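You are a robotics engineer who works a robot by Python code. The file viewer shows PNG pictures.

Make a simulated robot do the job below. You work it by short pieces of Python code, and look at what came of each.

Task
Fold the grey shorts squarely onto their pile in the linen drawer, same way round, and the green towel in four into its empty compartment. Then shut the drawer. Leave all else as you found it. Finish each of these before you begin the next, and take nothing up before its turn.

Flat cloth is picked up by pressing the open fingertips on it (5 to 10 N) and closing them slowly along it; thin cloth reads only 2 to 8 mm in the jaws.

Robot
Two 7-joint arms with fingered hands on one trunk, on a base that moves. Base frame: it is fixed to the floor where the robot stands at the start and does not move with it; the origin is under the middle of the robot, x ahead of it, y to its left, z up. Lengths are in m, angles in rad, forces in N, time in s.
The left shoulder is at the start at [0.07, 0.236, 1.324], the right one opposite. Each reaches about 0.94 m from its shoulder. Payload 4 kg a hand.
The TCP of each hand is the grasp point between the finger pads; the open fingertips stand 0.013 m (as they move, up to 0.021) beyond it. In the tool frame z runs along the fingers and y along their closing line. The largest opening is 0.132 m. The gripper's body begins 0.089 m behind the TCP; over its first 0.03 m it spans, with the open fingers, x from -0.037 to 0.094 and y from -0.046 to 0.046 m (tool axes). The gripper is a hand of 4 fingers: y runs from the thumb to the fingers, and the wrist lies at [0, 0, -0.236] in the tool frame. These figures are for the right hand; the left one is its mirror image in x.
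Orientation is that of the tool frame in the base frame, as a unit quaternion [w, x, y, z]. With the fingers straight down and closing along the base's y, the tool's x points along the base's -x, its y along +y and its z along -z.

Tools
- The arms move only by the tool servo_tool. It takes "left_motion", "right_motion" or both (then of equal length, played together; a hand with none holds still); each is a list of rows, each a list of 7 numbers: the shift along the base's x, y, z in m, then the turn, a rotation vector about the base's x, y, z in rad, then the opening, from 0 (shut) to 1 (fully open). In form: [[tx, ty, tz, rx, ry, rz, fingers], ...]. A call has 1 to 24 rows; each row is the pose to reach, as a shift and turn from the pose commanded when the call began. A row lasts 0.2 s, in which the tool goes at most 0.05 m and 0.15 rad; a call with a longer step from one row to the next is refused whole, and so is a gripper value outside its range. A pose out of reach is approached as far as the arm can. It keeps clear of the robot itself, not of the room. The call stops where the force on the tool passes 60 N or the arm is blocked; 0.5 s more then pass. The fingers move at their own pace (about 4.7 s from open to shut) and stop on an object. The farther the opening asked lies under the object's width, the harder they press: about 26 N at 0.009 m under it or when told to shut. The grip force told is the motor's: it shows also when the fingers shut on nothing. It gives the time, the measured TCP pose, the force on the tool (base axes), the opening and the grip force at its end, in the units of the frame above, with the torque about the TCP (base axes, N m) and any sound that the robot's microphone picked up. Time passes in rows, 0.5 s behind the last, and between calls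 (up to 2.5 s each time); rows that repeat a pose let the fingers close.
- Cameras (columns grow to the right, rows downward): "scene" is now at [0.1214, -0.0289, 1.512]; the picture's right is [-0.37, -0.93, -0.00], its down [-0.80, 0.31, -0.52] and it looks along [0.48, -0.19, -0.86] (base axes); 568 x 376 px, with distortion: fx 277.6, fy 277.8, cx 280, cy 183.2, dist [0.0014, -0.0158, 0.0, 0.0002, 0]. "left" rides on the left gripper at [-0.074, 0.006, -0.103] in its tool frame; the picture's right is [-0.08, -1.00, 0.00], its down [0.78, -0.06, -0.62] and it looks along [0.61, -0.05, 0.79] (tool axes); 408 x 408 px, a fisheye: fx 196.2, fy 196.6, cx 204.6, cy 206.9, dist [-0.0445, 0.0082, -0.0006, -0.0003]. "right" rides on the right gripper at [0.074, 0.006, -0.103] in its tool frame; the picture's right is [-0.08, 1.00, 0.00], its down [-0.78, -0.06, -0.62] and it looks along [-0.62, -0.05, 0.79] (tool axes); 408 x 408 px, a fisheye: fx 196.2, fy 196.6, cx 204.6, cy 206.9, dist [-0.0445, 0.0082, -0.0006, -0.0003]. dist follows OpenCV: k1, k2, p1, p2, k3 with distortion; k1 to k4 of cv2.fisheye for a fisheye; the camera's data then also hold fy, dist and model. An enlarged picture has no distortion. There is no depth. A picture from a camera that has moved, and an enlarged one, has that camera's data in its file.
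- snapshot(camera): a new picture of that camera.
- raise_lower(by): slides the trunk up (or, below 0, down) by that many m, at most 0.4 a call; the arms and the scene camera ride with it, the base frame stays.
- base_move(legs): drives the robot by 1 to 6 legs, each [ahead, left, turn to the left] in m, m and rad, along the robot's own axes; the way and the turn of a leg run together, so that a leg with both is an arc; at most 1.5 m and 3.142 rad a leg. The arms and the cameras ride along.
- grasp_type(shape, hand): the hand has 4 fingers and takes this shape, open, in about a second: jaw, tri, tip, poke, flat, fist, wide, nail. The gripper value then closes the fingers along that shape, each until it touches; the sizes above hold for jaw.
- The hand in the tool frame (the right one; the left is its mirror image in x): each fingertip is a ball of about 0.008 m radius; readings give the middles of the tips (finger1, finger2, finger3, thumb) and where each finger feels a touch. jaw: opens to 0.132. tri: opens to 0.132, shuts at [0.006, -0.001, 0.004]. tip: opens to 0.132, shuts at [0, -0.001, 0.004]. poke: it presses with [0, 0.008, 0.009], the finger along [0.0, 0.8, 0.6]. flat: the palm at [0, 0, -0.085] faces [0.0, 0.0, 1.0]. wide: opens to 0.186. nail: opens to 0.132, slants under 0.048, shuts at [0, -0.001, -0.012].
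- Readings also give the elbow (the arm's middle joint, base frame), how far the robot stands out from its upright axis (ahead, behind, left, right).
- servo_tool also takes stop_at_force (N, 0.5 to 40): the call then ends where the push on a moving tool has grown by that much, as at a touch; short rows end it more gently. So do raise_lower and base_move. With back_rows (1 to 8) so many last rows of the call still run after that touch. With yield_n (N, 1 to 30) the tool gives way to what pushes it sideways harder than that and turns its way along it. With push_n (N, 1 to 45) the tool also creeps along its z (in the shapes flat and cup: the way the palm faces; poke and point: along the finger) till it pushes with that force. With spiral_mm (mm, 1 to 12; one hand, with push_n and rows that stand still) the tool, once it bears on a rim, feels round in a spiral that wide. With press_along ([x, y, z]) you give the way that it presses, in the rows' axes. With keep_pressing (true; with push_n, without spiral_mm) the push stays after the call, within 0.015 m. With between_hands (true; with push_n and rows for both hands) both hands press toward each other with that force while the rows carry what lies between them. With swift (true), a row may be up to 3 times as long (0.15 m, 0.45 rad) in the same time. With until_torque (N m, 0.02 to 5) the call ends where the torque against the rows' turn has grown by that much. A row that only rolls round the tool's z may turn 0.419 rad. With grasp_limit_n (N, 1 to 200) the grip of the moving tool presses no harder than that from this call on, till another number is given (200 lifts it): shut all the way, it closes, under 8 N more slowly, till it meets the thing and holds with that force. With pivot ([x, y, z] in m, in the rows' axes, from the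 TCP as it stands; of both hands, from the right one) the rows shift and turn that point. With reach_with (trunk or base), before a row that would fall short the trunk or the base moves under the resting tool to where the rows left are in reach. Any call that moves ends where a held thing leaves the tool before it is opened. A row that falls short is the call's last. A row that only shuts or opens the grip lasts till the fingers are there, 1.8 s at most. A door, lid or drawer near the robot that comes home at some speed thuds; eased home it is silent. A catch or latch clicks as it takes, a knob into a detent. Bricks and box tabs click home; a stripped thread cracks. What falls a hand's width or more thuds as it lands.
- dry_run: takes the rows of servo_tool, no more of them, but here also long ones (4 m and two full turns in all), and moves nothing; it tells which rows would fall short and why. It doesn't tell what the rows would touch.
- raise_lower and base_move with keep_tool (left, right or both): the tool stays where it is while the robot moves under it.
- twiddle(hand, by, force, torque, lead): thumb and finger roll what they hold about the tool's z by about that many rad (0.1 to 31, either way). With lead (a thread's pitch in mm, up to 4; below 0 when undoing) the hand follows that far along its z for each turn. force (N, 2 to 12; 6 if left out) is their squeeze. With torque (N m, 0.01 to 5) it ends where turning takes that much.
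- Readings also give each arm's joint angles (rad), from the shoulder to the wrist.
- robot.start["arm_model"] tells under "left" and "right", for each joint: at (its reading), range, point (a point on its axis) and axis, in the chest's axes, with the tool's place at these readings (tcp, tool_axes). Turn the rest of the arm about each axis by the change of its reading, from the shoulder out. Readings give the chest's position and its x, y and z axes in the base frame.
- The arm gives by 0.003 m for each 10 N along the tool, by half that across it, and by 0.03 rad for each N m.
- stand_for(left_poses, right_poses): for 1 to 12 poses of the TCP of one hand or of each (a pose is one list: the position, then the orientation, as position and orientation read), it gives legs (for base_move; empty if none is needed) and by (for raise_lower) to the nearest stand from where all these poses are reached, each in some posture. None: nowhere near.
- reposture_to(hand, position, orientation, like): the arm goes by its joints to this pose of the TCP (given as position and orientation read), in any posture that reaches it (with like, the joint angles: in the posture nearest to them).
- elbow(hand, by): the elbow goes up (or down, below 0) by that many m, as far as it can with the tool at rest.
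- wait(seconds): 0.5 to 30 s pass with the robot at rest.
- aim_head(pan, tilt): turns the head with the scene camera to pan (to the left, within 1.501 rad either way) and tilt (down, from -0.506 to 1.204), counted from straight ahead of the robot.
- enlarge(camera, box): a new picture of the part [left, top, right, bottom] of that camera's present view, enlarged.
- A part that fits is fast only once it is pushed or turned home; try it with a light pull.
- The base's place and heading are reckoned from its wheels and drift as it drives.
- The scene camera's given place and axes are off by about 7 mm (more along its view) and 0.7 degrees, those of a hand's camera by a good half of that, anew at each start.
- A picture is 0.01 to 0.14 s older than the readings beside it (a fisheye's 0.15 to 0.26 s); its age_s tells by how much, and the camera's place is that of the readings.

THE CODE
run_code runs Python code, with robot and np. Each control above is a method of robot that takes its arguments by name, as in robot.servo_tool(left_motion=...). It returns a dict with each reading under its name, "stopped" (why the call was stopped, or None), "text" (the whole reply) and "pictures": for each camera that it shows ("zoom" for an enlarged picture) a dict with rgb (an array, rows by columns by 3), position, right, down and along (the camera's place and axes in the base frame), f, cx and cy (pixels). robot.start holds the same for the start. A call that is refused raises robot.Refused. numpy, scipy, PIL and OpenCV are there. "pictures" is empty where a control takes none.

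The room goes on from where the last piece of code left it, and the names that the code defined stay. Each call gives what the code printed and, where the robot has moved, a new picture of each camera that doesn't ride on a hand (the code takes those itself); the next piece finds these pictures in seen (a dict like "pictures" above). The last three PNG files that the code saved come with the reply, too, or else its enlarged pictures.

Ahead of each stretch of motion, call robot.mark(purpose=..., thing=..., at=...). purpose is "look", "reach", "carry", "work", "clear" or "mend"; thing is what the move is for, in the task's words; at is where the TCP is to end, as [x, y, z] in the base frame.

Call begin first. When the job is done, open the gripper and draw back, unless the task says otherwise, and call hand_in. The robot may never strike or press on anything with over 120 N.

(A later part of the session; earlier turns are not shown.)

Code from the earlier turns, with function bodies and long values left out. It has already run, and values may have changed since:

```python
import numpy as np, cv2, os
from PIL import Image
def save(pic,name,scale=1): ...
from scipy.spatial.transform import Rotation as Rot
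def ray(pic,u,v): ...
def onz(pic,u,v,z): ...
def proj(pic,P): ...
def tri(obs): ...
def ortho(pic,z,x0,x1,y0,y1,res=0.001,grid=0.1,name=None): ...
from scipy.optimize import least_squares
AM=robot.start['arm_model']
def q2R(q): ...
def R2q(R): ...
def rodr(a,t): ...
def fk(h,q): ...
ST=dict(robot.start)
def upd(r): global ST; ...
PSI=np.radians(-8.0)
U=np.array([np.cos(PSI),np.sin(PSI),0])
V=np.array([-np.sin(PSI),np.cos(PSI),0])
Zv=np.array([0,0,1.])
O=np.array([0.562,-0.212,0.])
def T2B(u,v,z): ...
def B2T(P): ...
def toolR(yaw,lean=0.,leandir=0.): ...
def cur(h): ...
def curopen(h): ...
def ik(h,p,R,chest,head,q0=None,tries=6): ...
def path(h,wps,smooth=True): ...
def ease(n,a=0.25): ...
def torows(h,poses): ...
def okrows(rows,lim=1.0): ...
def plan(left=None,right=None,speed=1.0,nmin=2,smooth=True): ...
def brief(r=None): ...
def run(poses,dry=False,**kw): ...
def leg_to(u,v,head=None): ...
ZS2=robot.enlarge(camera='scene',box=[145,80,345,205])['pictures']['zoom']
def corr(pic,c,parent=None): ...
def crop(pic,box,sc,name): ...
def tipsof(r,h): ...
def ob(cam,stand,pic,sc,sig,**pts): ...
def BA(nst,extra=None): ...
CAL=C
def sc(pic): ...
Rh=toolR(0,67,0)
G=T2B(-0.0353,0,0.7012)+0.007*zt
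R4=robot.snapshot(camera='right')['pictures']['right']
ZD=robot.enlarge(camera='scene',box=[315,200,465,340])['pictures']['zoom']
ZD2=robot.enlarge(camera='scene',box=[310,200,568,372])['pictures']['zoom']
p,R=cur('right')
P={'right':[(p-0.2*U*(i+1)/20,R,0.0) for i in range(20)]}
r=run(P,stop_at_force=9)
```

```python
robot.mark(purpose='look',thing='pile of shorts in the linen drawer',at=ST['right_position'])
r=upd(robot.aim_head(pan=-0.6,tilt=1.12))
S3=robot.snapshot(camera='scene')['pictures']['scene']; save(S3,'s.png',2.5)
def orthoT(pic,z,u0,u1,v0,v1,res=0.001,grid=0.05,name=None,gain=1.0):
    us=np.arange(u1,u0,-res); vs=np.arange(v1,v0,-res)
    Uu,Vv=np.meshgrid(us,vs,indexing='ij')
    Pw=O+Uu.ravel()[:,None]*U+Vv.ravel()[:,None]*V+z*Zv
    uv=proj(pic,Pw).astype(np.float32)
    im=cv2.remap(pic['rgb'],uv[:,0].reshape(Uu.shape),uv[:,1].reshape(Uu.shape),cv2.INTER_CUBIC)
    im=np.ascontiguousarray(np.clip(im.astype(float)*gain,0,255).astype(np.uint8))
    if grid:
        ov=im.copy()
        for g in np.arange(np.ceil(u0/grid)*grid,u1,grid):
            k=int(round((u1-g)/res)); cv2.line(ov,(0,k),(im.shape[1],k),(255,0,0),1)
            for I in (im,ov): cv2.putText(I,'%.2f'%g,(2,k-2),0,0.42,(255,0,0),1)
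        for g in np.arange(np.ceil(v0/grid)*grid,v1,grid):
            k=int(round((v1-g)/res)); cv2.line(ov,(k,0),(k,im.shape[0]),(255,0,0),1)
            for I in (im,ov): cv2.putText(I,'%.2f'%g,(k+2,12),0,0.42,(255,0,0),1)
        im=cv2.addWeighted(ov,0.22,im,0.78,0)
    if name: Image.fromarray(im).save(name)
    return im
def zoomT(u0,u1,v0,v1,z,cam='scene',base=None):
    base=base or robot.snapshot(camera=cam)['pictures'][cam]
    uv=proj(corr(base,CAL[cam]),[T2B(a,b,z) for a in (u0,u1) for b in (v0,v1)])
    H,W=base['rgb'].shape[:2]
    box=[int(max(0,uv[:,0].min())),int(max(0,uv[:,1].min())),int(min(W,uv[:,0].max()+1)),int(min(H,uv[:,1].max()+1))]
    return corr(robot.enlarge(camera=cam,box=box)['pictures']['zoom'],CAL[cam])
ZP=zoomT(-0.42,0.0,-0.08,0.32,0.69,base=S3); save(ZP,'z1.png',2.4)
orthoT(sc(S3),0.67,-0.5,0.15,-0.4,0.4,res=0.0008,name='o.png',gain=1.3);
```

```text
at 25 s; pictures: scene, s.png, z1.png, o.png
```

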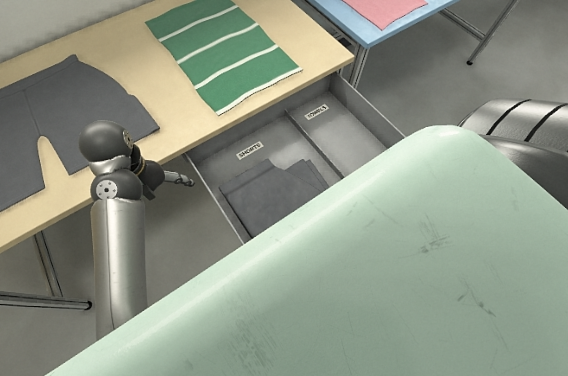

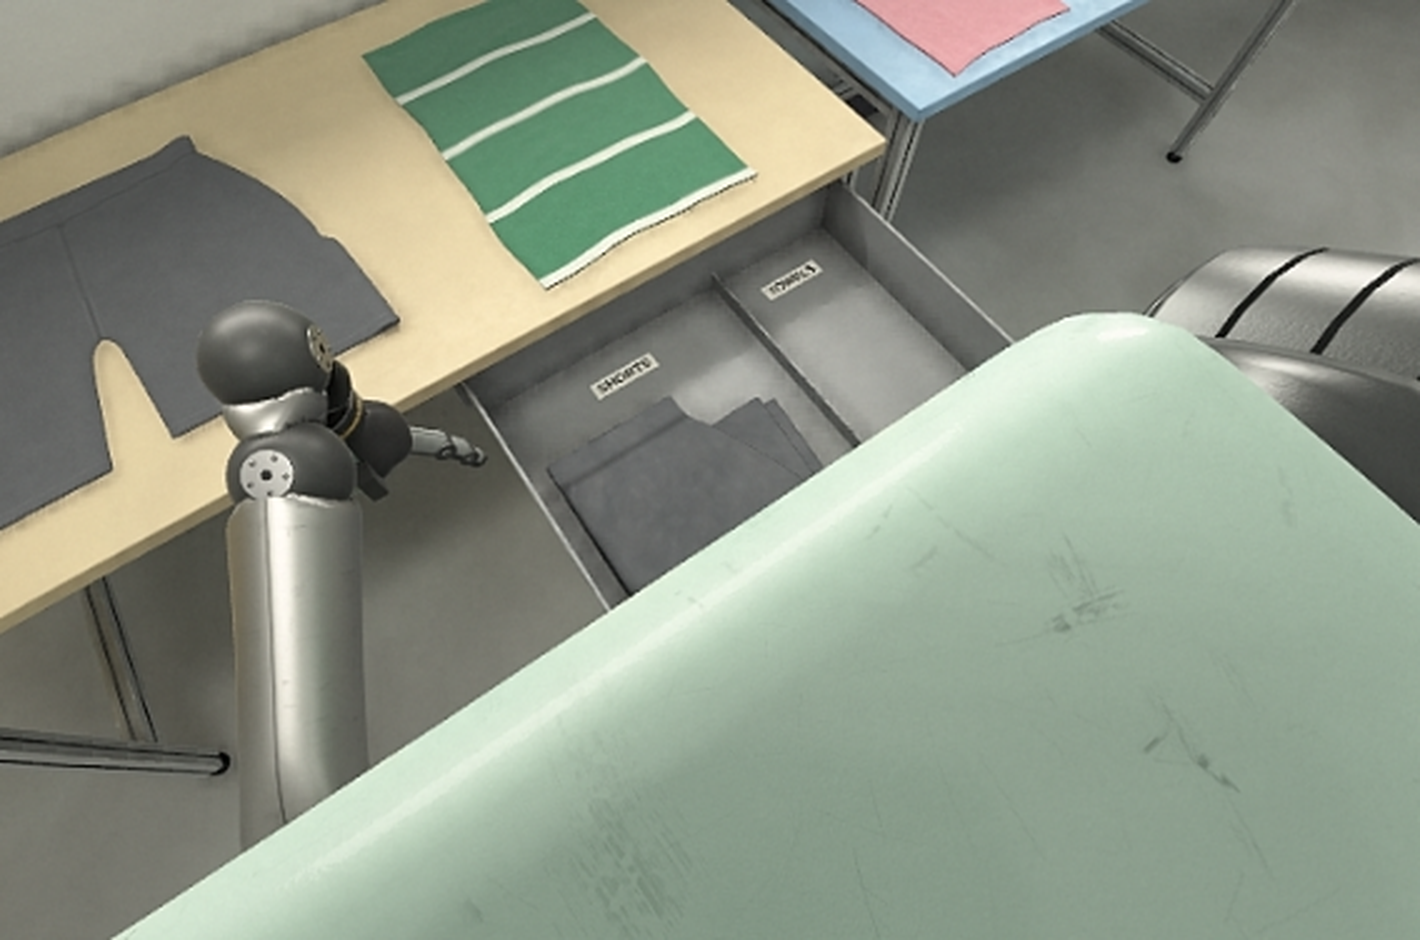

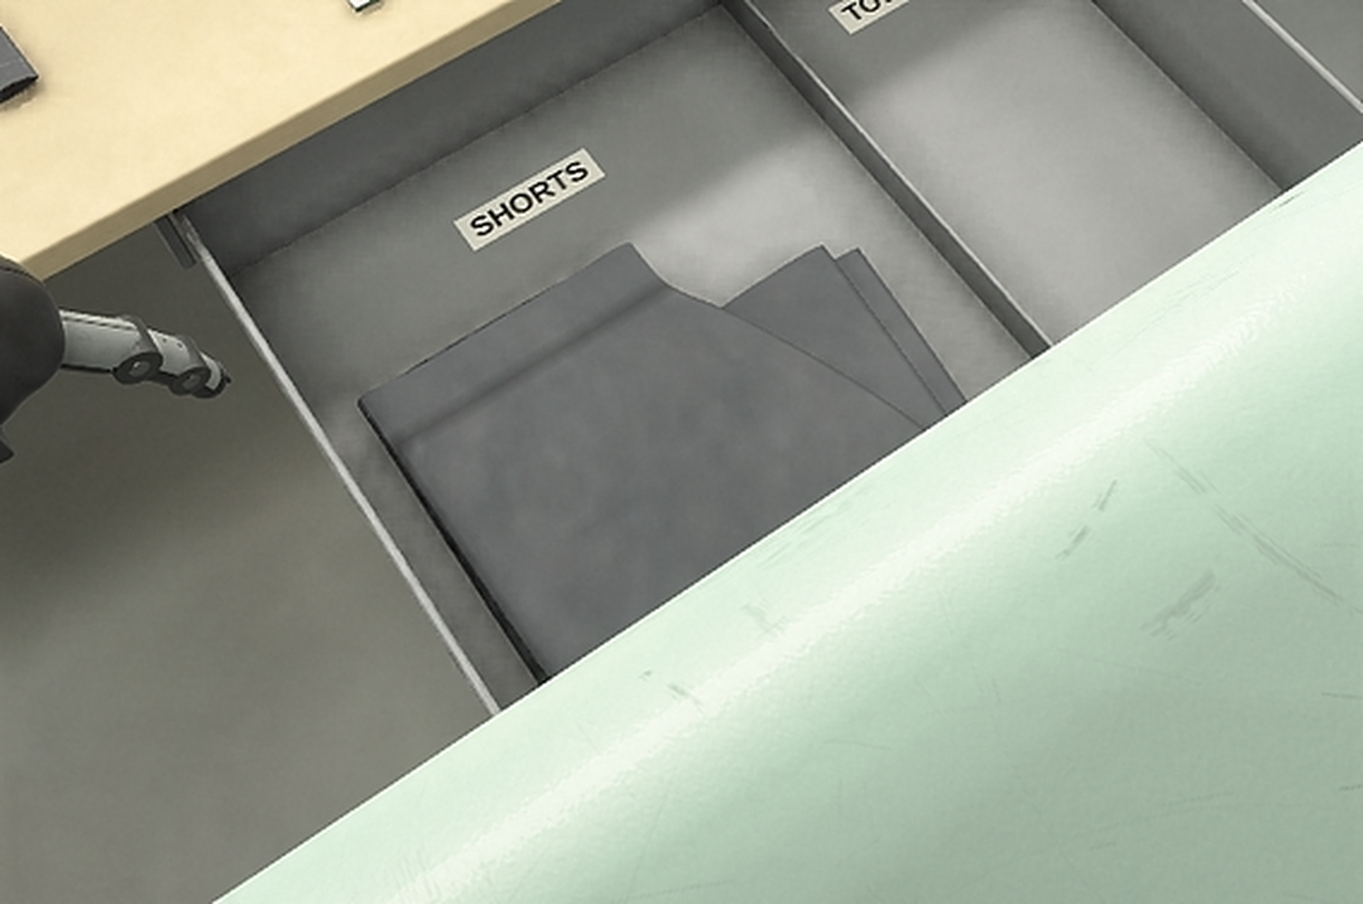

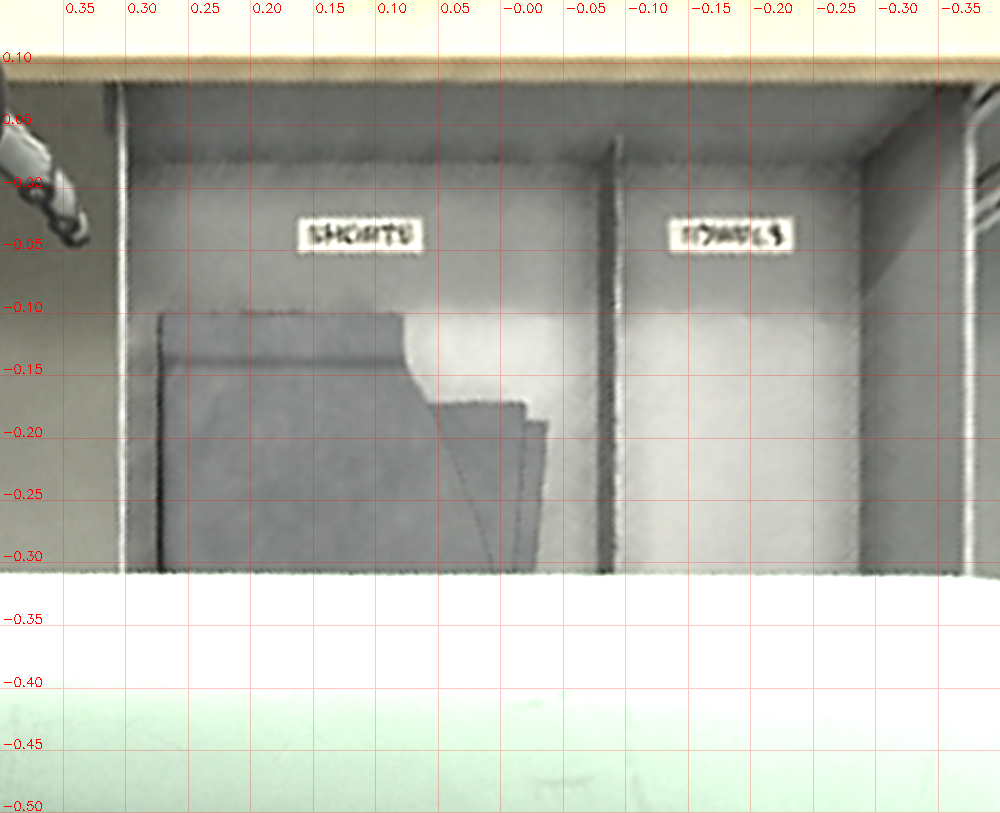

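```python
ZDc=sc(ZD); ZD2c=sc(ZD2); ZS2c=sc(ZS2)
def sh(pic,d): o=dict(pic); o['position']=np.array(pic['position'])+d; return o
ZDs=sh(ZDc,-0.180*U); ZD2s=sh(ZD2c,-0.180*U)   # as if the drawer were fully out
def px(u,v,s): return ((u+.5)/s-.5,(v+.5)/s-.5)
for nm,a,b in [('hem top',(777,293),(822,246)),('hem low',(808,322),(859,250)),('notch',(648,273),(723,306)),('band',(610,222),(668,284))]:
    Pp,res=tri([(ZDs,*px(*a,2)),(ZP,*px(*b,2.4))]); print(nm,B2T(Pp),res)
for z in (0.66,0.68):
    print(z,[ (nm,B2T(onz(ZDs,*px(*a,2),z))[:2].round(3).tolist()) for nm,a in dict(foldL=(288,516),foldLlow=(274,514),foldR=(810,624),foldR2=(826,590)).items()])
    print(z,[ (nm,B2T(onz(ZP,*px(*a,2.4),z))[:2].round(3).tolist()) for nm,a in dict(waistL=(362,402),waistR=(630,243),hem=(822,246),backL=(228,275),backDiv=(720,5)).items()])
print('front top',[B2T(onz(ZD2s,*px(*a,2),0.77)).round(3) for a in [(60,403),(58,420),(660,520),(1130,612)]])
print('walls',[B2T(onz(ZD2s,*px(*a,2),0.76)).round(3) for a in [(80,400),(103,100),(1130,595),(975,237)]])
print('floor R',[B2T(onz(ZD2s,*px(*a,2),z)).round(3) for z in (0.64,0.65,0.66) for a in [(980,582),(862,265),(632,510)]])
orthoT(ZS2c,0.806,0.05,0.65,0.28,1.0,res=0.0006,name='o.png');
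orthoT(ZDs,0.675,-0.42,-0.05,-0.12,0.32,res=0.0005,name='o2.png',gain=1.4);
```

```text
hem top [-0.1804 -0.0159  0.6832] [0.0009, 0.0009]
hem low [-0.1929 -0.035   0.6768] [0.0002, 0.0002]
notch [-0.1758  0.0557  0.6739] [0.0009, 0.0009]
band [-0.143   0.075   0.6729] [0.0004, 0.0004]
0.66 [('foldL', [-0.362, 0.263]), ('foldLlow', [-0.362, 0.271]), ('foldR', [-0.365, -0.016]), ('foldR2', [-0.345, -0.027])]
0.66 [('waistL', [-0.098, 0.27]), ('waistR', [-0.098, 0.075]), ('hem', [-0.17, -0.024]), ('backL', [0.028, 0.296]), ('backDiv', [0.025, -0.082])]
0.68 [('foldL', [-0.369, 0.265]), ('foldLlow', [-0.37, 0.273]), ('foldR', [-0.373, -0.007]), ('foldR2', [-0.353, -0.018])]
0.68 [('waistL', [-0.109, 0.271]), ('waistR', [-0.109, 0.08]), ('hem', [-0.179, -0.016]), ('backL', [0.014, 0.297]), ('backDiv', [0.011, -0.073])]
front top [array([-0.409,  0.314,  0.77 ]), array([-0.419,  0.315,  0.77 ]), array([-0.409, -0.038,  0.77 ]), array([-0.409, -0.283,  0.77 ])]
walls [array([-0.401,  0.301,  0.76 ]), array([-0.172,  0.302,  0.76 ]), array([-0.396, -0.296,  0.76 ]), array([-0.17, -0.3 ,  0.76])]
floor R [array([-0.361, -0.308,  0.64 ]), array([-0.133, -0.31 ,  0.64 ]), array([-0.358, -0.091,  0.64 ]), array([-0.365, -0.301,  0.65 ]), array([-0.139, -0.302,  0.65 ]), array([-0.362, -0.086,  0.65 ]), array([-0.369, -0.293,  0.66 ]), array([-0.145, -0.294,  0.66 ]), array([-0.366, -0.081,  0.66 ])]
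at 25 s; pictures: o.png, o2.png
```

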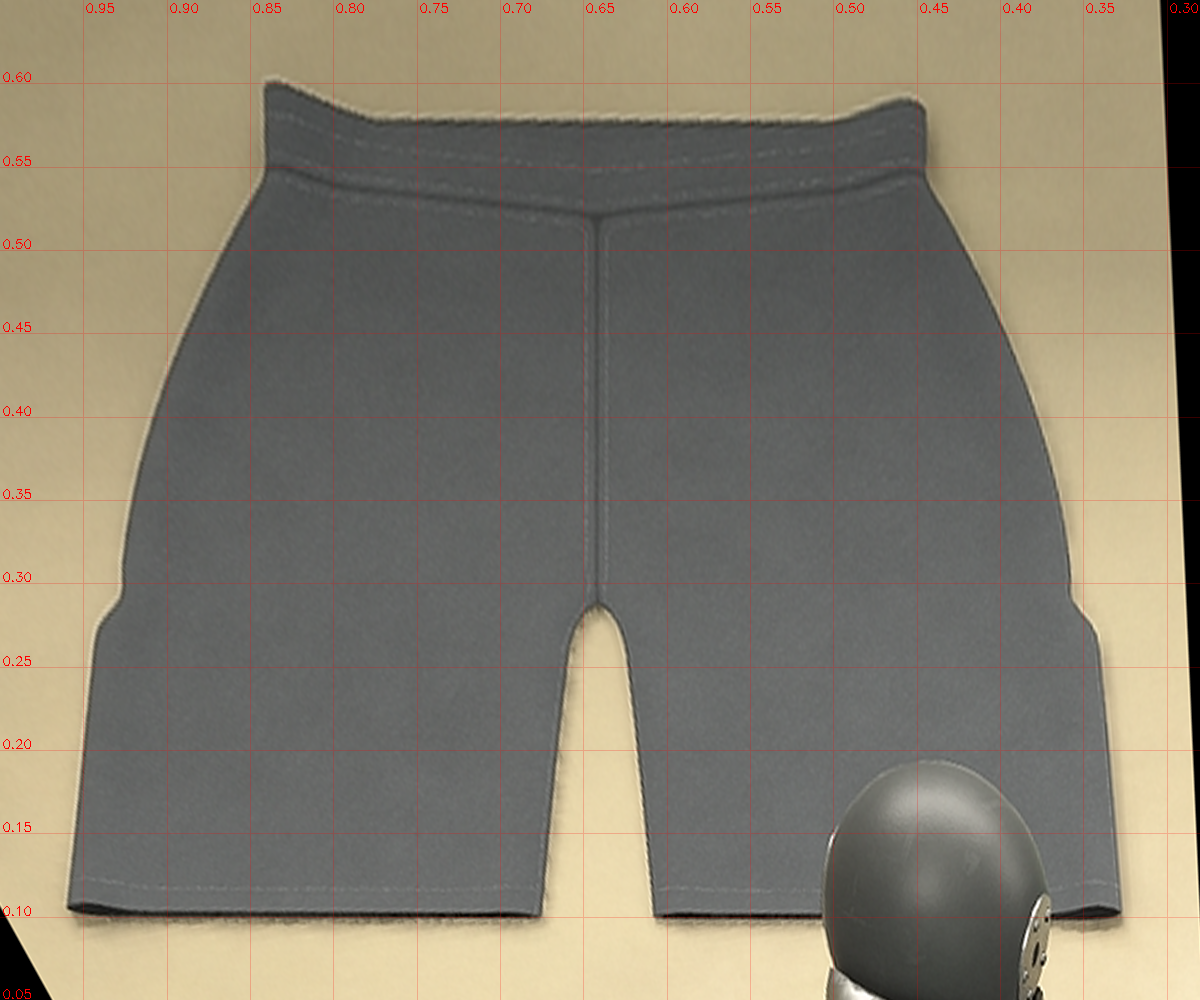

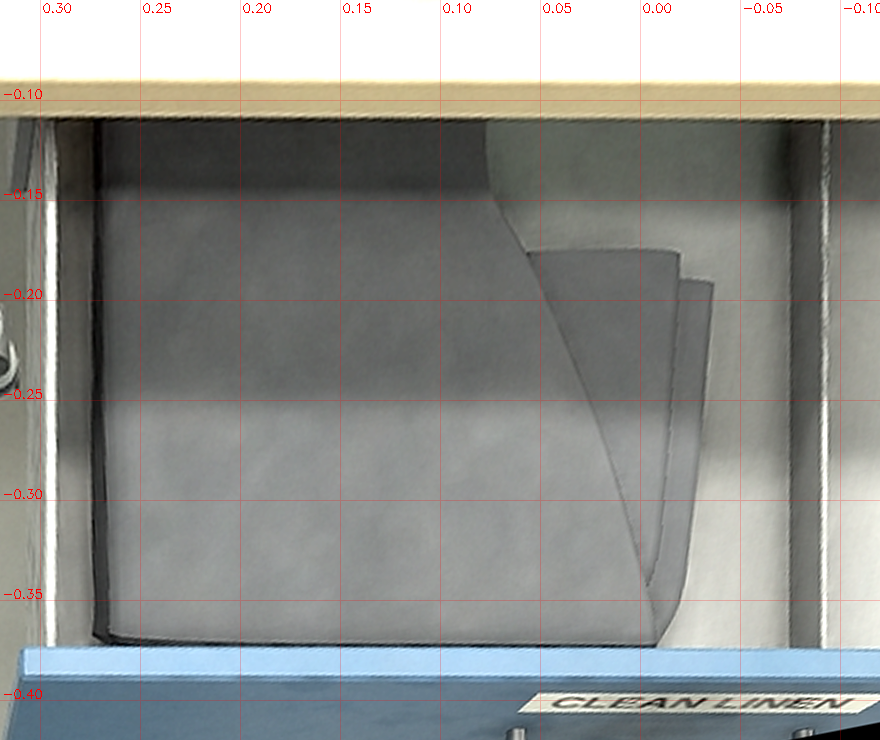

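```python
def segd(p1,q1,p2,q2):
    t=np.linspace(0,1,7)[:,None]; A=p1+(q1-p1)*t; d=q2-p2; s=np.clip((A-p2)@d/(d@d),0,1)[:,None]
    return np.min(np.linalg.norm(A-(p2+s*d),axis=1))
def caps(h,q):
    p,R,pts=fk(h,q); sx=1 if h=='right' else -1
    return p,R,[(pts[1],pts[3],0.06),(pts[3],pts[4],0.05),(pts[4],pts[5],0.05),(pts[5],p-0.04*R[:,2],0.055)]
def boxd(a,b):
    t=np.linspace(0,1,6)[:,None]; A=a+(b-a)*t
    lo=np.array([-0.2,-0.15,-0.22]); hi=np.array([0.13,0.15,0.09])
    d1=np.linalg.norm(np.maximum(0,np.maximum(lo-A,A-hi)),axis=1).min()
    lo=np.array([-0.29,-0.12,-1.5]); hi=np.array([-0.09,0.12,0.09])
    return min(d1,np.linalg.norm(np.maximum(0,np.maximum(lo-A,A-hi)),axis=1).min())
def ik2(pl,Rl,pr,Rr,bu,bv,hd,cz,q0=None):
    chest=T2B(bu,bv,cz); Rc=Rot.from_euler('z',PSI+np.radians(hd)); tg={}
    for h,p,R in (('left',pl,Rl),('right',pr,Rr)): tg[h]=(Rc.inv().apply(p-chest),(Rc.inv()*R).as_matrix())
    rng=np.array(AM['left']['range']+AM['right']['range']); mid=rng.mean(1); half=(rng[:,1]-rng[:,0])/2
    def parts(q):
        res=[];cp={}
        for h,qq in (('left',q[:7]),('right',q[7:])):
            p,R,cp[h]=caps(h,qq); res+=list((p-tg[h][0])*10)+list(Rot.from_matrix(R@tg[h][1].T).as_rotvec()*2)
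        cl=[segd(a[0],a[1],b[0],b[1])-a[2]-b[2] for a in cp['left'] for b in cp['right']]
        cb=[boxd(a[0],a[1])-a[2] for h in cp for a in cp[h][1:]]
        ct=[cz+cp[h][0][1][2]-0.06-0.83 for h in cp]
        return np.array(res),np.array(cl),np.array(cb),np.array(ct)
    def f(q):
        res,cl,cb,ct=parts(q)
        return np.concatenate([res,np.maximum(0,0.06-cl)*1.0,np.maximum(0,0.04-cb)*1.0,np.maximum(0,0.04-ct),0.03*((q-mid)/half)**3])
    s=q0 if q0 is not None else np.array([0.9,1.1,-1.3,1.5,-1.0,-0.3,0.5]*2)
    o=least_squares(f,np.clip(s,rng[:,0]+1e-3,rng[:,1]-1e-3),bounds=(rng[:,0],rng[:,1]),max_nfev=25,ftol=1e-3)
    res,cl,cb,ct=parts(o.x)
    return o.x,float(np.linalg.norm(res)),float(np.min(np.minimum(o.x-rng[:,0],rng[:,1]-o.x))),float(cl.min()),float(cb.min())
import time
def foldposes(lean=40):
    out=[]
    for a,hz,ln in ((1,0,0),(0,0.9,lean/2),(-1,0.12,lean)):
        far=T2B(0.555,0.641+a*0.14,0.815+hz*0.14); near=T2B(0.135,0.641+a*0.255,0.815+hz*0.255)
        out.append((far,near,ln))
    return out
t0=time.time()
for assign,cands in (('Lfar',[(-0.2,0.9,-30),(-0.15,0.8,-30),(-0.15,0.7,-20),(-0.1,0.65,-35),(-0.15,0.62,0)]),('Rfar',[(-0.15,0.62,0),(-0.15,0.62,20),(-0.1,0.55,25),(-0.15,0.5,15),(-0.1,0.7,10)])):
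    for b in cands:
        q=None; line=[]
        for far,near,ln in foldposes():
            R=toolR(90,ln,90); pl,pr=(far,near) if assign=='Lfar' else (near,far)
            q,e,m,cl,cb=ik2(pl,R,pr,R,*b,1.34,q); line.append('e%.2f m%.2f aa%.2f ab%.2f'%(e,m,cl,cb))
        print(assign,b,' | '.join(line))
print(time.time()-t0)
```

```text
Lfar (-0.2, 0.9, -30) e0.14 m0.00 aa0.04 ab0.12 | e0.82 m0.00 aa0.14 ab0.22 | e2.02 m0.00 aa0.29 ab0.20
Lfar (-0.15, 0.8, -30) e0.15 m0.00 aa0.11 ab0.06 | e0.27 m0.00 aa0.13 ab0.15 | e1.40 m0.00 aa0.27 ab0.20
Lfar (-0.15, 0.7, -20) e0.03 m0.00 aa0.14 ab0.03 | e0.61 m0.00 aa0.14 ab-0.04 | e1.35 m0.00 aa0.24 ab0.05
Lfar (-0.1, 0.65, -35) e0.30 m0.00 aa0.17 ab0.03 | e0.54 m0.00 aa0.16 ab-0.05 | e0.69 m0.00 aa0.25 ab0.05
Lfar (-0.15, 0.62, 0) e0.31 m0.00 aa0.04 ab0.07 | e0.11 m0.02 aa0.05 ab0.10 | e1.17 m0.00 aa0.25 ab0.15
Rfar (-0.15, 0.62, 0) e0.94 m0.00 aa0.29 ab0.13 | e1.27 m0.00 aa0.16 ab-0.00 | e0.81 m0.00 aa0.06 ab0.03
Rfar (-0.15, 0.62, 20) e0.27 m0.00 aa0.23 ab0.06 | e1.22 m0.00 aa0.15 ab0.01 | e1.19 m0.00 aa0.10 ab0.02
Rfar (-0.1, 0.55, 25) e0.53 m0.00 aa0.31 ab0.17 | e1.17 m0.00 aa0.20 ab-0.01 | e0.75 m0.00 aa0.15 ab0.03
Rfar (-0.15, 0.5, 15) e0.94 m0.00 aa0.30 ab0.18 | e1.11 m0.00 aa0.21 ab0.02 | e0.54 m0.00 aa0.13 ab0.03
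Rfar (-0.1, 0.7, 10) e0.05 m0.00 aa0.23 ab0.05 | e1.40 m0.00 aa0.11 ab-0.02 | e1.46 m0.00 aa0.10 ab0.02
5.4673426151275635
at 25 s; pictures: none, as the robot has not moved
```

```python
def axes0(h):
    m=AM[h]; R=np.eye(3); out=[]
    for i in range(7):
        a=np.array(m['axis'][i]); a=a/np.linalg.norm(a); out.append(R@a); R=R@rodr(a,-m['at'][i])
    return np.array(out)
for h in AM: print(h,axes0(h).round(2).tolist())
SG={h:np.sign(axes0(h)[np.arange(7),[1,0,2,1,1,0,2]]) for h in AM}
RT0=np.array([[0,1,0],[1,0,0],[0,0,-1.]])
A1=np.array([0.0324,-0.3473]); A2=np.array([-0.0306,-0.2802]); L5=0.0785; L6=0.2363
RNG=np.array(AM['left']['range'])
def wrap(a): return (a+np.pi)%(2*np.pi)-np.pi
def aik(h,p,Rm,n=72):
    """all postures (chest frame). returns q, elbow, j5, wrist"""
    S=np.array([0.0663,0.2377 if h=='left' else -0.2333,0]); z=Rm[:,2]; W=p-L6*z
    d=W-S; d=d/np.linalg.norm(d); e1=np.cross(d,[0,0,1.]); e1/=np.linalg.norm(e1)+1e-12; e2=np.cross(d,e1)
    ph=np.linspace(-np.pi,np.pi,n,endpoint=False)+0.001; N=np.cos(ph)[:,None]*e1+np.sin(ph)[:,None]*e2  # link y axis
    x5=np.cross(N,z); x5/=np.linalg.norm(x5,axis=1)[:,None]
    N=np.vstack([N,N]); x5=np.vstack([x5,-x5]); z5=np.cross(x5,N); J5=W+L5*z5
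    D=J5-S; Ld=np.linalg.norm(D,axis=1); l1,l2=np.linalg.norm(A1),np.linalg.norm(A2)
    c=(Ld**2-l1**2-l2**2)/(2*l1*l2); ok=np.abs(c)<1; g=np.arccos(np.clip(c,-1,1))
    a1=np.arctan2(A1[0],-A1[1]); a2=np.arctan2(A2[0],-A2[1]); q4=g+a1-a2
    # direction of S->J5 in the upper arm frame, as an angle from -z toward +x
    be=np.arctan2(l1*np.sin(a1)+l2*np.sin(a2+q4), l1*np.cos(a1)+l2*np.cos(a2+q4))
    Dn=D/Ld[:,None]; Px=np.cross(N,-Dn)   # frame with -z along Dn
    mz=np.cos(be)[:,None]*Dn-np.sin(be)[:,None]*Px; zu=-mz; xu=np.cross(N,zu)
    Ru=np.stack([xu,N,zu],2); eu=Rot.from_matrix(Ru).as_euler('YXZ'); s=SG[h]
    E=S+A1[0]*xu+A1[1]*zu
    t5=np.arctan2(np.sum(-z5*xu,1),np.sum(-z5*mz,1)); q5=wrap(t5-q4)
    R5=np.stack([x5,N,z5],2); M=np.einsum('nji,jk->nik',R5,Rm@RT0.T)
    q6=np.arctan2(-M[:,1,2],M[:,2,2])*s[5]; q7=np.arctan2(-M[:,0,1],M[:,0,0])*s[6]
    out=[]
    for alt in (0,1):
        e=eu if alt==0 else np.stack([wrap(eu[:,0]+np.pi),wrap(np.pi-eu[:,1]),wrap(eu[:,2]+np.pi)],1)
        q=np.stack([e[:,0]*s[0],e[:,1]*s[1],e[:,2]*s[2],q4,q5,q6,q7],1)
        m=np.min(np.minimum(q-RNG[:,0],RNG[:,1]-q),1); k=ok&(m>0)
        out.append((q[k],m[k],E[k],J5[k]))
    return [np.concatenate([o[i] for o in out]) for i in range(4)]+[W]
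for h in AM:
    p,Rm,_=fk(h,AM[h]['at']); q,m,E,J5,W=aik(h,p,Rm,360); i=np.argmin(np.abs(q-AM[h]['at']).sum(1)); print(q[i],AM[h]['at'],len(q))
    print(max(np.linalg.norm(fk(h,k)[0]-p) for k in q))
def tochest(p,R,bu,bv,hd,cz):
    Rc=Rot.from_euler('z',PSI+np.radians(hd)); return Rc.inv().apply(p-T2B(bu,bv,cz)),(Rc.inv()*R).as_matrix()
# reach map of the right hand, fingers straight down at table height
for cz in (1.2,1.3,1.38,1.46):
    print('chest',cz)
    for x in np.arange(0.75,0.14,-0.05):
        row=[]
        for y in np.arange(0.3,-0.71,-0.1):
            q,m,E,J5,W=aik('right',np.array([x,y,0.815-cz]),np.diag([-1.,1,-1]))
            a=m[np.abs(q[:,5])<1.57]; b=m[np.abs(q[:,5])>=1.57]
            row.append(('%.1f'%a.max() if len(a) else ' - ')+'/'+('%.1f'%b.max() if len(b) else ' - '))
        print('%.2f'%x,' '.join(row))
```

```text
left [[0.0, -1.0, 0.0], [1.0, 0.0, 0.0], [-0.0, 0.0, 1.0], [-0.0, -1.0, 0.0], [1.0, 0.0, 0.0], [-0.0, -1.0, 0.0], [-0.0, 0.0, 1.0]]
right [[0.0, -1.0, 0.0], [-1.0, -0.0, -0.0], [0.0, -0.0, -1.0], [0.0, -1.0, 0.0], [-1.0, -0.0, -0.0], [0.0, -1.0, 0.0], [0.0, -0.0, -1.0]]
[ 1.8801  0.0907 -2.5626  1.7192  0.227   0.5741 -1.4591] [0.2227, -0.05498, -0.46792, 1.775, 0.12898, -2.0087, 1.91777] 61
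0.3912864279820404
[ 0.7784  1.274  -1.38    2.0193 -0.8243  0.9596 -0.1019] [0.94736, 1.18822, -1.36904, 1.78093, -1.24023, -0.29322, 0.51906] 87
0.40513156811465917
chest 1.2
0.75  - / -   - / -   - / -   - / -   - / -  0.5/ -  0.5/ -   - / -   - / -   - / -   - / - 
0.70  - / -   - / -   - / -  0.4/ -  0.7/ -  0.7/ -  0.7/ -  0.7/ -  0.4/ -   - / -   - / - 
0.65  - / -   - / -  0.2/ -  0.5/ -  0.7/ -  0.7/ -  0.7/ -  0.7/ -  0.7/ -  0.4/ -   - / - 
0.60  - / -   - / -  0.4/ -  0.6/ -  0.7/ -  0.7/ -  0.8/ -  0.7/ -  0.7/ -  0.7/ -   - / - 
0.55  - / -  0.1/ -  0.4/ -  0.7/ -  0.7/ -  0.7/ -  0.7/ -  0.8/ -  0.8/ -  0.8/ -  0.7/ - 
0.50  - / -  0.2/ -  0.5/ -  0.7/ -  0.6/ -  0.5/ -  0.5/ -  0.6/ -  0.8/ -  0.8/ -  0.8/ - 
0.45  - / -  0.2/ -  0.5/ -  0.6/ -  0.4/ -  0.4/ -  0.3/ -  0.5/ -  0.6/ -  0.8/ -  0.8/ - 
0.40  - / -  0.2/ -  0.5/ -  0.4/ -  0.3/ -  0.2/ -  0.3/ -  0.4/ -  0.6/ -  0.9/ -  0.9/ - 
0.35  - / -  0.2/ -  0.5/ -  0.3/ -  0.2/ -  0.1/ -  0.1/ -  0.3/ -  0.5/ -  0.7/ -  0.9/ - 
0.30  - / -  0.2/ -  0.4/ -  0.2/ -  0.0/ -   - / -   - / -  0.1/ -  0.4/ -  0.6/ -  0.7/ - 
0.25  - / -  0.1/ -  0.3/ -  0.1/ -   - / -   - / -   - / -   - / -  0.3/ -  0.5/ -  0.7/ - 
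0.20  - / -  0.0/ -  0.2/ -  0.0/ -   - / -   - / -   - / -   - / -  0.2/ -  0.5/ -  0.7/ - 
0.15  - / -   - / -  0.1/ -   - / -   - / -   - / -   - / -   - / -  0.1/ -  0.5/ -  0.6/ - 
chest 1.3
0.75  - / -   - / -   - / -   - / -   - / -   - / -   - / -   - / -   - / -   - / -   - / - 
0.70  - / -   - / -   - / -   - / -  0.5/ -  0.7/ -  0.7/ -  0.5/ -   - / -   - / -   - / - 
0.65  - / -   - / -   - / -  0.4/ -  0.7/ -  0.8/ -  0.8/ -  0.9/ -  0.7/ -   - / -   - / - 
0.60  - / -   - / -  0.3/ -  0.6/ -  0.8/ -  0.9/ -  0.9/ -  0.9/ -  0.9/ -  0.6/ -   - / - 
0.55  - / -  0.0/ -  0.4/ -  0.6/ -  0.8/ -  0.7/ -  0.8/ -  0.9/ -  0.9/ -  0.9/ -   - / - 
0.50  - / -  0.1/ -  0.4/ -  0.7/ -  0.6/ -  0.6/ -  0.7/ -  0.8/ -  1.0/ -  0.9/ -  0.7/ - 
0.45  - / -  0.2/ -  0.4/ -  0.6/ -  0.5/ -  0.5/ -  0.5/ -  0.6/ -  0.8/ -  1.0/ -  0.9/ - 
0.40  - / -  0.2/ -  0.4/ -  0.5/ -  0.4/ -  0.3/ -  0.3/ -  0.4/ -  0.7/ -  1.0/ -  1.0/ - 
0.35  - / -  0.2/ -  0.4/ -  0.4/ -  0.3/ -  0.2/ -  0.2/ -  0.3/ -  0.5/ -  0.9/ -  1.0/ - 
0.30  - / -  0.1/ -  0.4/ -  0.3/ -  0.1/ -  0.0/ -  0.1/ -  0.2/ -  0.5/ -  0.8/ -  0.9/ - 
0.25  - / -  0.1/ -  0.3/ -  0.2/ -  0.0/ -   - / -   - / -  0.1/ -  0.4/ -  0.7/ -  0.8/ - 
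0.20  - / -  0.0/ -  0.2/ -  0.1/ -   - / -   - / -   - / -  0.0/ -  0.3/ -  0.6/ -  0.8/ - 
0.15  - / -   - / -  0.1/ -  0.1/ -   - / -   - / -   - / -   - / -  0.2/ -  0.6/ -  0.7/ - 
chest 1.38
0.75  - / -   - / -   - / -   - / -   - / -   - / -   - / -   - / -   - / -   - / -   - / - 
0.70  - / -   - / -   - / -   - / -   - / -   - / -   - / -   - / -   - / -   - / -   - / - 
0.65  - / -   - / -   - / -   - / -  0.6/ -  0.8/ -  0.8/ -  0.7/ -   - / -   - / -   - / - 
0.60  - / -   - / -   - / -  0.5/ -  0.7/ -  0.9/ -  1.0/ -  1.0/ -  0.8/ -   - / -   - / - 
0.55  - / -   - / -  0.3/ -  0.6/ -  0.7/ -  0.8/ -  0.9/ -  1.0/ -  1.0/ -  0.7/ -   - / - 
0.50  - / -   - / -  0.3/ -  0.6/ -  0.7/ -  0.7/ -  0.8/ -  0.9/ -  1.1/ -  1.0/ -   - / - 
0.45  - / -  0.1/ -  0.4/ -  0.6/ -  0.6/ -  0.7/ -  0.7/ -  0.8/ -  1.0/ -  1.1/ -  0.7/ - 
0.40  - / -  0.1/ -  0.4/ -  0.5/ -  0.5/ -  0.5/ -  0.5/ -  0.6/ -  0.8/ -  1.2/ -  0.9/ - 
0.35  - / -  0.1/ -  0.4/ -  0.5/ -  0.4/ -  0.4/ -  0.4/ -  0.5/ -  0.7/ -  1.0/ -  1.1/ - 
0.30  - / -  0.1/ -  0.4/ -  0.4/ -  0.3/ -  0.2/ -  0.3/ -  0.4/ -  0.6/ -  0.8/ -  1.1/ - 
0.25  - / -  0.1/ -  0.3/ -  0.3/ -  0.2/ -  0.1/ -  0.2/ -  0.3/ -  0.4/ -  0.8/ -  0.8/ - 
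0.20  - / -  0.0/ -  0.2/ -  0.2/ -  0.1/ -  0.1/ -  0.1/ -  0.2/ -  0.5/ -  0.8/ -  0.9/ - 
0.15  - / -   - / -  0.2/ -  0.1/ -  0.0/ -  0.0/ -  0.0/ -  0.2/ -  0.4/ -  0.8/ -  0.9/ - 
chest 1.46
0.75  - / -   - / -   - / -   - / -   - / -   - / -   - / -   - / -   - / -   - / -   - / - 
0.70  - / -   - / -   - / -   - / -   - / -   - / -   - / -   - / -   - / -   - / -   - / - 
0.65  - / -   - / -   - / -   - / -   - / -   - / -   - / -   - / -   - / -   - / -   - / - 
0.60  - / -   - / -   - / -   - / -  0.5/ -  0.8/ -  0.8/ -  0.6/ -   - / -   - / -   - / - 
0.55  - / -   - / -   - / -  0.4/ -  0.7/ -  0.8/ -  0.9/ -  1.0/ -  0.7/ -   - / -   - / - 
0.50  - / -   - / -  0.2/ -  0.5/ -  0.7/ -  0.8/ -  0.9/ -  1.0/ -  1.0/ -  0.5/ -   - / - 
0.45  - / -   - / -  0.3/ -  0.6/ -  0.6/ -  0.7/ -  0.8/ -  0.9/ -  1.1/ -  0.9/ -   - / - 
0.40  - / -  0.0/ -  0.3/ -  0.6/ -  0.6/ -  0.6/ -  0.7/ -  0.9/ -  1.1/ -  1.1/ -  0.4/ - 
0.35  - / -  0.0/ -  0.3/ -  0.5/ -  0.5/ -  0.5/ -  0.6/ -  0.8/ -  1.0/ -  1.2/ -  0.8/ - 
0.30  - / -  0.1/ -  0.3/ -  0.4/ -  0.4/ -  0.5/ -  0.5/ -  0.6/ -  0.9/ -  1.2/ -  0.9/ - 
0.25  - / -  0.1/ -  0.3/ -  0.3/ -  0.3/ -  0.4/ -  0.4/ -  0.6/ -  0.8/ -  1.1/ -  0.9/ - 
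0.20  - / -  0.0/ -  0.3/ -  0.2/ -  0.2/ -  0.3/ -  0.4/ -  0.5/ -  0.7/ -  1.0/ -  1.0/ - 
0.15  - / -  0.0/ -  0.2/ -  0.2/ -  0.1/ -  0.2/ -  0.3/ -  0.4/ -  0.7/ -  0.9/ -  1.0/ -
at 25 s; pictures: none, as the robot has not moved
```

```python
SG={h:np.sign(axes0(h)[np.arange(7),[1,0,2,1,0,1,2]]) for h in AM}
def aik(h,p,Rm,n=72):
    S=np.array([0.0663,0.2377 if h=='left' else -0.2333,0]); z=Rm[:,2]; W=p-L6*z; s=SG[h]
    R7=Rm@RT0.T
    l1,l2=np.linalg.norm(A1),np.linalg.norm(A2); a1=np.arctan2(A1[0],-A1[1]); a2=np.arctan2(A2[0],-A2[1])
    def ev(q7,q6):
        a=-s[6]*q7; x6=np.cos(a)[...,None]*R7[:,0]+np.sin(a)[...,None]*R7[:,1]; y6=-np.sin(a)[...,None]*R7[:,0]+np.cos(a)[...,None]*R7[:,1]; z6=R7[:,2]
        b=-s[5]*q6; x5=np.cos(b)[...,None]*x6-np.sin(b)[...,None]*z6; z5=np.sin(b)[...,None]*x6+np.cos(b)[...,None]*z6
        J5=W+L5*z5; D=S-J5; c=((D*D).sum(-1)-l1**2-l2**2)/(2*l1*l2); q4=np.arccos(np.clip(c,-1,1))+a1-a2
        dx=-A2[0]-(np.cos(q4)*A1[0]+np.sin(q4)*A1[1]); dz=-A2[1]-(-np.sin(q4)*A1[0]+np.cos(q4)*A1[1])
        return (D*x5).sum(-1)-dx,np.abs(c)<1,x5,y6,z5,J5,D,q4,dz
    g7,g6=np.meshgrid(np.linspace(-3,3,n),np.linspace(-2.007,2.007,41),indexing='ij')
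    e,ok=ev(g7,g6)[:2]; k=(e[:,:-1]*e[:,1:]<0)&(ok[:,:-1]|ok[:,1:])
    if not k.any(): return np.zeros((0,7)),np.zeros(0),np.zeros((0,3)),np.zeros((0,3)),W
    q7=g7[:,:-1][k]; lo=g6[:,:-1][k]; hi=g6[:,1:][k]; el=e[:,:-1][k]
    for _ in range(6):
        md=(lo+hi)/2; em=ev(q7,md)[0]; sm=em*el>0; lo=np.where(sm,md,lo); hi=np.where(sm,hi,md)
    q6=(lo+hi)/2; e,ok,x5,y5,z5,J5,D,q4,dz=ev(q7,q6)
    zf=D-(D*x5).sum(1)[:,None]*x5; zf*=(np.sign(dz)/np.linalg.norm(zf,axis=1))[:,None]; yf=np.cross(zf,x5)
    q5=np.arctan2((y5*zf).sum(1),(y5*yf).sum(1))*s[4]
    xu=np.cos(q4)[:,None]*x5-np.sin(q4)[:,None]*zf; zu=np.sin(q4)[:,None]*x5+np.cos(q4)[:,None]*zf
    eu=Rot.from_matrix(np.stack([xu,yf,zu],2)).as_euler('YXZ'); E=S+A1[0]*xu+A1[1]*zu; out=[]
    for alt in (0,1):
        e=eu if alt==0 else np.stack([wrap(eu[:,0]+np.pi),wrap(np.pi-eu[:,1]),wrap(eu[:,2]+np.pi)],1)
        q=np.stack([e[:,0]*s[0],e[:,1]*s[1],e[:,2]*s[2],q4,q5,q6,q7],1)
        m=np.min(np.minimum(q-RNG[:,0],RNG[:,1]-q),1); k=ok&(m>0); out.append((q[k],m[k],E[k],J5[k]))
    return [np.concatenate([o[i] for o in out]) for i in range(4)]+[W]
import warnings; warnings.filterwarnings('ignore')
for h in AM:
    p,Rm,_=fk(h,AM[h]['at']); q,m,E,J5,W=aik(h,p,Rm,360); i=np.argmin(np.abs(q-AM[h]['at']).sum(1)); print(q[i],AM[h]['at'],len(q))
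    print(max(np.linalg.norm(fk(h,k)[0]-p) for k in q))
print('y:',np.arange(0.3,-0.71,-0.1))
for cz in (1.2,1.32,1.44):
    print('chest',cz)
    for x in np.arange(0.75,0.14,-0.05):
        row=[]
        for y in np.arange(0.3,-0.71,-0.1):
            q,m,E,J5,W=aik('right',np.array([x,y,0.815-cz]),np.diag([-1.,1,-1]))
            row.append('%.1f'%m.max() if len(m) else ' - ')
        print('%.2f'%x,' '.join(row))
```

```text
[ 0.2234 -0.0533 -0.4707  1.7755  0.136  -2.0062  1.9136] [0.2227, -0.05498, -0.46792, 1.775, 0.12898, -2.0087, 1.91777] 36
0.003346570164651223
[ 0.9066  1.1891 -1.3095  1.7797 -1.2602 -0.3034  0.5097] [0.94736, 1.18822, -1.36904, 1.78093, -1.24023, -0.29322, 0.51906] 108
0.004057787130547032
y: [ 0.3  0.2  0.1 -0.  -0.1 -0.2 -0.3 -0.4 -0.5 -0.6 -0.7]
chest 1.2
0.75  -   -   -   -   -  0.4 0.4  -   -   -   - 
0.70  -   -   -  0.1 0.3 0.3 0.3 0.4 0.4  -   - 
0.65  -   -  0.0 0.2 0.4 0.3 0.3 0.4 0.3 0.3  - 
0.60  -   -  0.0 0.4 0.4 0.4 0.3 0.3 0.4 0.4  - 
0.55  -   -  0.2 0.4 0.3 0.3 0.3 0.2 0.4 0.4 0.4
0.50  -   -  0.2 0.4 0.4 0.3 0.2 0.3 0.4 0.4 0.3
0.45  -   -  0.3 0.4 0.3 0.3 0.2 0.2 0.4 0.4 0.4
0.40  -  0.0 0.3 0.4 0.4 0.3 0.2 0.3 0.5 0.6 0.4
0.35  -  0.0 0.2 0.4 0.2 0.2 0.2 0.3 0.5 0.6 0.6
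0.30  -   -  0.2 0.3 0.1 0.0 0.0 0.2 0.4 0.6 0.6
0.25  -   -  0.2 0.2  -   -   -  0.1 0.3 0.6 0.6
0.20  -   -  0.1 0.1  -   -   -   -  0.2 0.5 0.6
0.15  -   -   -   -   -   -   -   -  0.1 0.5 0.7
chest 1.32
0.75  -   -   -   -   -   -   -   -   -   -   - 
0.70  -   -   -   -  0.3 0.4 0.5 0.2  -   -   - 
0.65  -   -   -  0.2 0.4 0.4 0.5 0.5 0.5  -   - 
0.60  -   -  0.1 0.3 0.4 0.4 0.4 0.4 0.5 0.4  - 
0.55  -   -  0.1 0.4 0.4 0.4 0.4 0.4 0.4 0.6  - 
0.50  -   -  0.2 0.4 0.5 0.4 0.5 0.5 0.5 0.5 0.5
0.45  -   -  0.3 0.4 0.4 0.4 0.4 0.4 0.5 0.5 0.5
0.40  -  0.0 0.3 0.4 0.4 0.4 0.4 0.4 0.5 0.5 0.5
0.35  -  0.1 0.3 0.4 0.4 0.3 0.3 0.4 0.5 0.5 0.5
0.30  -  0.1 0.2 0.4 0.3 0.3 0.3 0.4 0.5 0.7 0.6
0.25  -  0.2 0.2 0.3 0.3 0.2 0.2 0.3 0.5 0.7 0.8
0.20  -  0.2 0.1 0.2 0.2 0.1 0.1 0.2 0.4 0.7 0.8
0.15  -  0.2 0.1 0.2 0.1 0.0 0.0 0.2 0.4 0.6 0.8
chest 1.44
0.75  -   -   -   -   -   -   -   -   -   -   - 
0.70  -   -   -   -   -   -   -   -   -   -   - 
0.65  -   -   -   -   -  0.4 0.4  -   -   -   - 
0.60  -   -   -  0.2 0.4 0.6 0.6 0.6  -   -   - 
0.55  -   -  0.0 0.3 0.5 0.5 0.6 0.7 0.7  -   - 
0.50  -   -  0.2 0.4 0.5 0.6 0.6 0.6 0.7 0.6  - 
0.45  -   -  0.2 0.5 0.5 0.6 0.6 0.6 0.7 0.7  - 
0.40  -  0.0 0.3 0.5 0.5 0.5 0.6 0.6 0.7 0.7 0.6
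0.35  -  0.1 0.3 0.5 0.5 0.6 0.6 0.7 0.8 0.7 0.7
0.30  -  0.1 0.4 0.5 0.5 0.6 0.6 0.7 0.8 0.8 0.8
0.25  -  0.2 0.4 0.5 0.5 0.5 0.6 0.6 0.8 0.9 0.9
0.20  -  0.2 0.5 0.5 0.5 0.5 0.5 0.6 0.7 0.9 1.0
0.15  -  0.3 0.5 0.5 0.5 0.4 0.4 0.5 0.6 0.5 1.0
at 25 s; pictures: none, as the robot has not moved
```

```python
def boxdist(A):
    lo=np.array([-0.2,-0.15,-0.22]); hi=np.array([0.13,0.15,0.09])
    d1=np.linalg.norm(np.maximum(0,np.maximum(lo-A,A-hi)),axis=-1)
    lo=np.array([-0.29,-0.12,-1.5]); hi=np.array([-0.09,0.12,0.09])
    return np.minimum(d1,np.linalg.norm(np.maximum(0,np.maximum(lo-A,A-hi)),axis=-1))
RAD=np.array([0.06,0.06,0.06,0.05,0.05,0.05,0.05,0.05,0.055,0.055,0.05,0.03])
def armsols(h,p,R,b,n=36):
    pc,Rm=tochest(p,R,*b); q,m,E,J5,W=aik(h,pc,Rm,n)
    if not len(q): return None
    S=np.array([0.0663,0.2377 if h=='left' else -0.2333,0]); z=Rm[:,2]; one=np.ones((len(q),1))
    cam=pc+Rm@np.array([0.08 if h=='right' else -0.08,0,-0.105])
    pts=np.stack([S*one,(S+E)/2,E,E*.75+J5*.25,(E+J5)/2,E*.25+J5*.75,J5,W*one,(W+0.07*z)*one,(W+0.14*z)*one,(W+0.2*z)*one,cam*one],1)
    cb=(boxdist(pts[:,2:])-RAD[2:]).min(1); ct=(pts[:,2:7,2]+b[3]-RAD[2:7]-0.82).min(1)
    m2=np.min(np.minimum(q-RNG[:,0],RNG[:,1]-q)[:,:6],1)
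    return q,np.minimum(np.minimum(m2,6*cb),5*ct),pts
def pair(pl,Rl,pr,Rr,b):
    A=armsols('left',pl,Rl,b)
    if A is None: return -1,None,None
    B=armsols('right',pr,Rr,b)
    if B is None: return -1,None,None
    d=np.linalg.norm(A[2][:,None,:,None]-B[2][None,:,None,:],axis=-1)-RAD[:,None]-RAD[None,:]
    s=np.minimum(np.minimum(A[1][:,None],B[1][None,:]),6*d.min((2,3))); i,j=np.unravel_index(np.argmax(s),s.shape)
    return s[i,j],A[0][i],B[0][j]
def baseok(bu,bv,hd,drawer=True):
    if np.hypot(bu-0.058,bv-1.079)<0.34 or np.hypot(bu-0.047,bv+0.343)<0.34: return False
    c,s=np.cos(np.radians(hd)),np.sin(np.radians(hd))
    for x in np.linspace(-0.29,-0.08,4):
        for y in np.linspace(-0.125,0.125,4):
            u,v=bu+c*x-s*y,bv+s*x+c*y
            if u>-0.04: return False
            if drawer and u>-0.46 and abs(v)<0.355: return False
            if drawer and u>-0.50 and abs(v)<0.13: return False
    return True
import itertools
t0=time.time(); res=[]
FP=foldposes(30)
for assign in ('Lfar','Rfar'):
    for hd in ((-60,-45,-30,-15,0) if assign=='Lfar' else (0,15,30,45,60)):
        for bu,bv,cz in itertools.product((-0.2,-0.14,-0.08,-0.02),np.arange(0.4,1.0,0.07),(1.28,1.36,1.44)):
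            if not baseok(bu,bv,hd): continue
            sc_=[]
            for far,near,ln in FP:
                R=toolR(90,ln,90); pl,pr=(far,near) if assign=='Lfar' else (near,far)
                sc_.append(pair(pl,R,pr,R,(bu,bv,hd,cz))[0])
            res.append((assign,hd,bu,round(bv,2),cz,np.round(sc_,2)))
print(time.time()-t0,len(res))
for r_ in sorted(res,key=lambda r:-r[5].min())[:10]: print(r_)
for a in ('Lfar','Rfar'):
  for k in ([0,1],[1,2]):
    print(a,k)
    for r_ in sorted([x for x in res if x[0]==a],key=lambda r:-r[5][k].min())[:5]: print(r_)
```

```text
2.3245062828063965 402
('Lfar', -45, -0.08, np.float64(0.75), 1.28, array([0.  , 0.1 , 0.21]))
('Lfar', -60, -0.2, np.float64(0.4), 1.28, array([-1.  , -1.  ,  0.03]))
('Lfar', -60, -0.2, np.float64(0.4), 1.36, array([-1.  , -1.  ,  0.02]))
('Lfar', -60, -0.2, np.float64(0.4), 1.44, array([-1, -1, -1]))
('Lfar', -60, -0.2, np.float64(0.47), 1.28, array([-1.  , -1.  ,  0.13]))
('Lfar', -60, -0.2, np.float64(0.47), 1.36, array([-1.  , -1.  ,  0.11]))
('Lfar', -60, -0.2, np.float64(0.47), 1.44, array([-1.  , -1.  ,  0.03]))
('Lfar', -60, -0.2, np.float64(0.54), 1.28, array([-1.  , -1.  ,  0.22]))
('Lfar', -60, -0.2, np.float64(0.54), 1.36, array([-1.  , -1.  ,  0.17]))
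('Lfar', -60, -0.2, np.float64(0.54), 1.44, array([-1.  , -1.  ,  0.06]))
Lfar [0, 1]
('Lfar', -30, -0.08, np.float64(0.75), 1.44, array([ 0.16,  0.17, -1.  ]))
('Lfar', -45, -0.08, np.float64(0.75), 1.36, array([ 0.11,  0.19, -1.  ]))
('Lfar', -45, -0.08, np.float64(0.75), 1.44, array([ 0.1 ,  0.23, -1.  ]))
('Lfar', -30, -0.14, np.float64(0.75), 1.36, array([ 0.07,  0.17, -1.  ]))
('Lfar', -30, -0.08, np.float64(0.75), 1.36, array([ 0.17,  0.06, -1.  ]))
Lfar [1, 2]
('Lfar', -60, -0.14, np.float64(0.75), 1.28, array([-1.  ,  0.2 ,  0.17]))
('Lfar', -60, -0.14, np.float64(0.75), 1.36, array([-1.  ,  0.16,  0.34]))
('Lfar', -45, -0.14, np.float64(0.68), 1.28, array([-1.  ,  0.14,  0.17]))
('Lfar', -45, -0.08, np.float64(0.75), 1.28, array([0.  , 0.1 , 0.21]))
('Lfar', -15, -0.14, np.float64(0.47), 1.28, array([-1.  ,  0.06,  0.26]))
Rfar [0, 1]
('Rfar', 15, -0.08, np.float64(0.61), 1.28, array([ 0.14, -0.04, -1.  ]))
('Rfar', 0, -0.2, np.float64(0.54), 1.28, array([-1, -1, -1]))
('Rfar', 0, -0.2, np.float64(0.54), 1.36, array([-1, -1, -1]))
('Rfar', 0, -0.2, np.float64(0.54), 1.44, array([-1, -1, -1]))
('Rfar', 0, -0.2, np.float64(0.61), 1.28, array([-1, -1, -1]))
Rfar [1, 2]
('Rfar', 0, -0.2, np.float64(0.54), 1.28, array([-1, -1, -1]))
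('Rfar', 0, -0.2, np.float64(0.54), 1.36, array([-1, -1, -1]))
('Rfar', 0, -0.2, np.float64(0.54), 1.44, array([-1, -1, -1]))
('Rfar', 0, -0.2, np.float64(0.61), 1.28, array([-1, -1, -1]))
('Rfar', 0, -0.2, np.float64(0.61), 1.36, array([-1, -1, -1]))
at 25 s; pictures: none, as the robot has not moved
```

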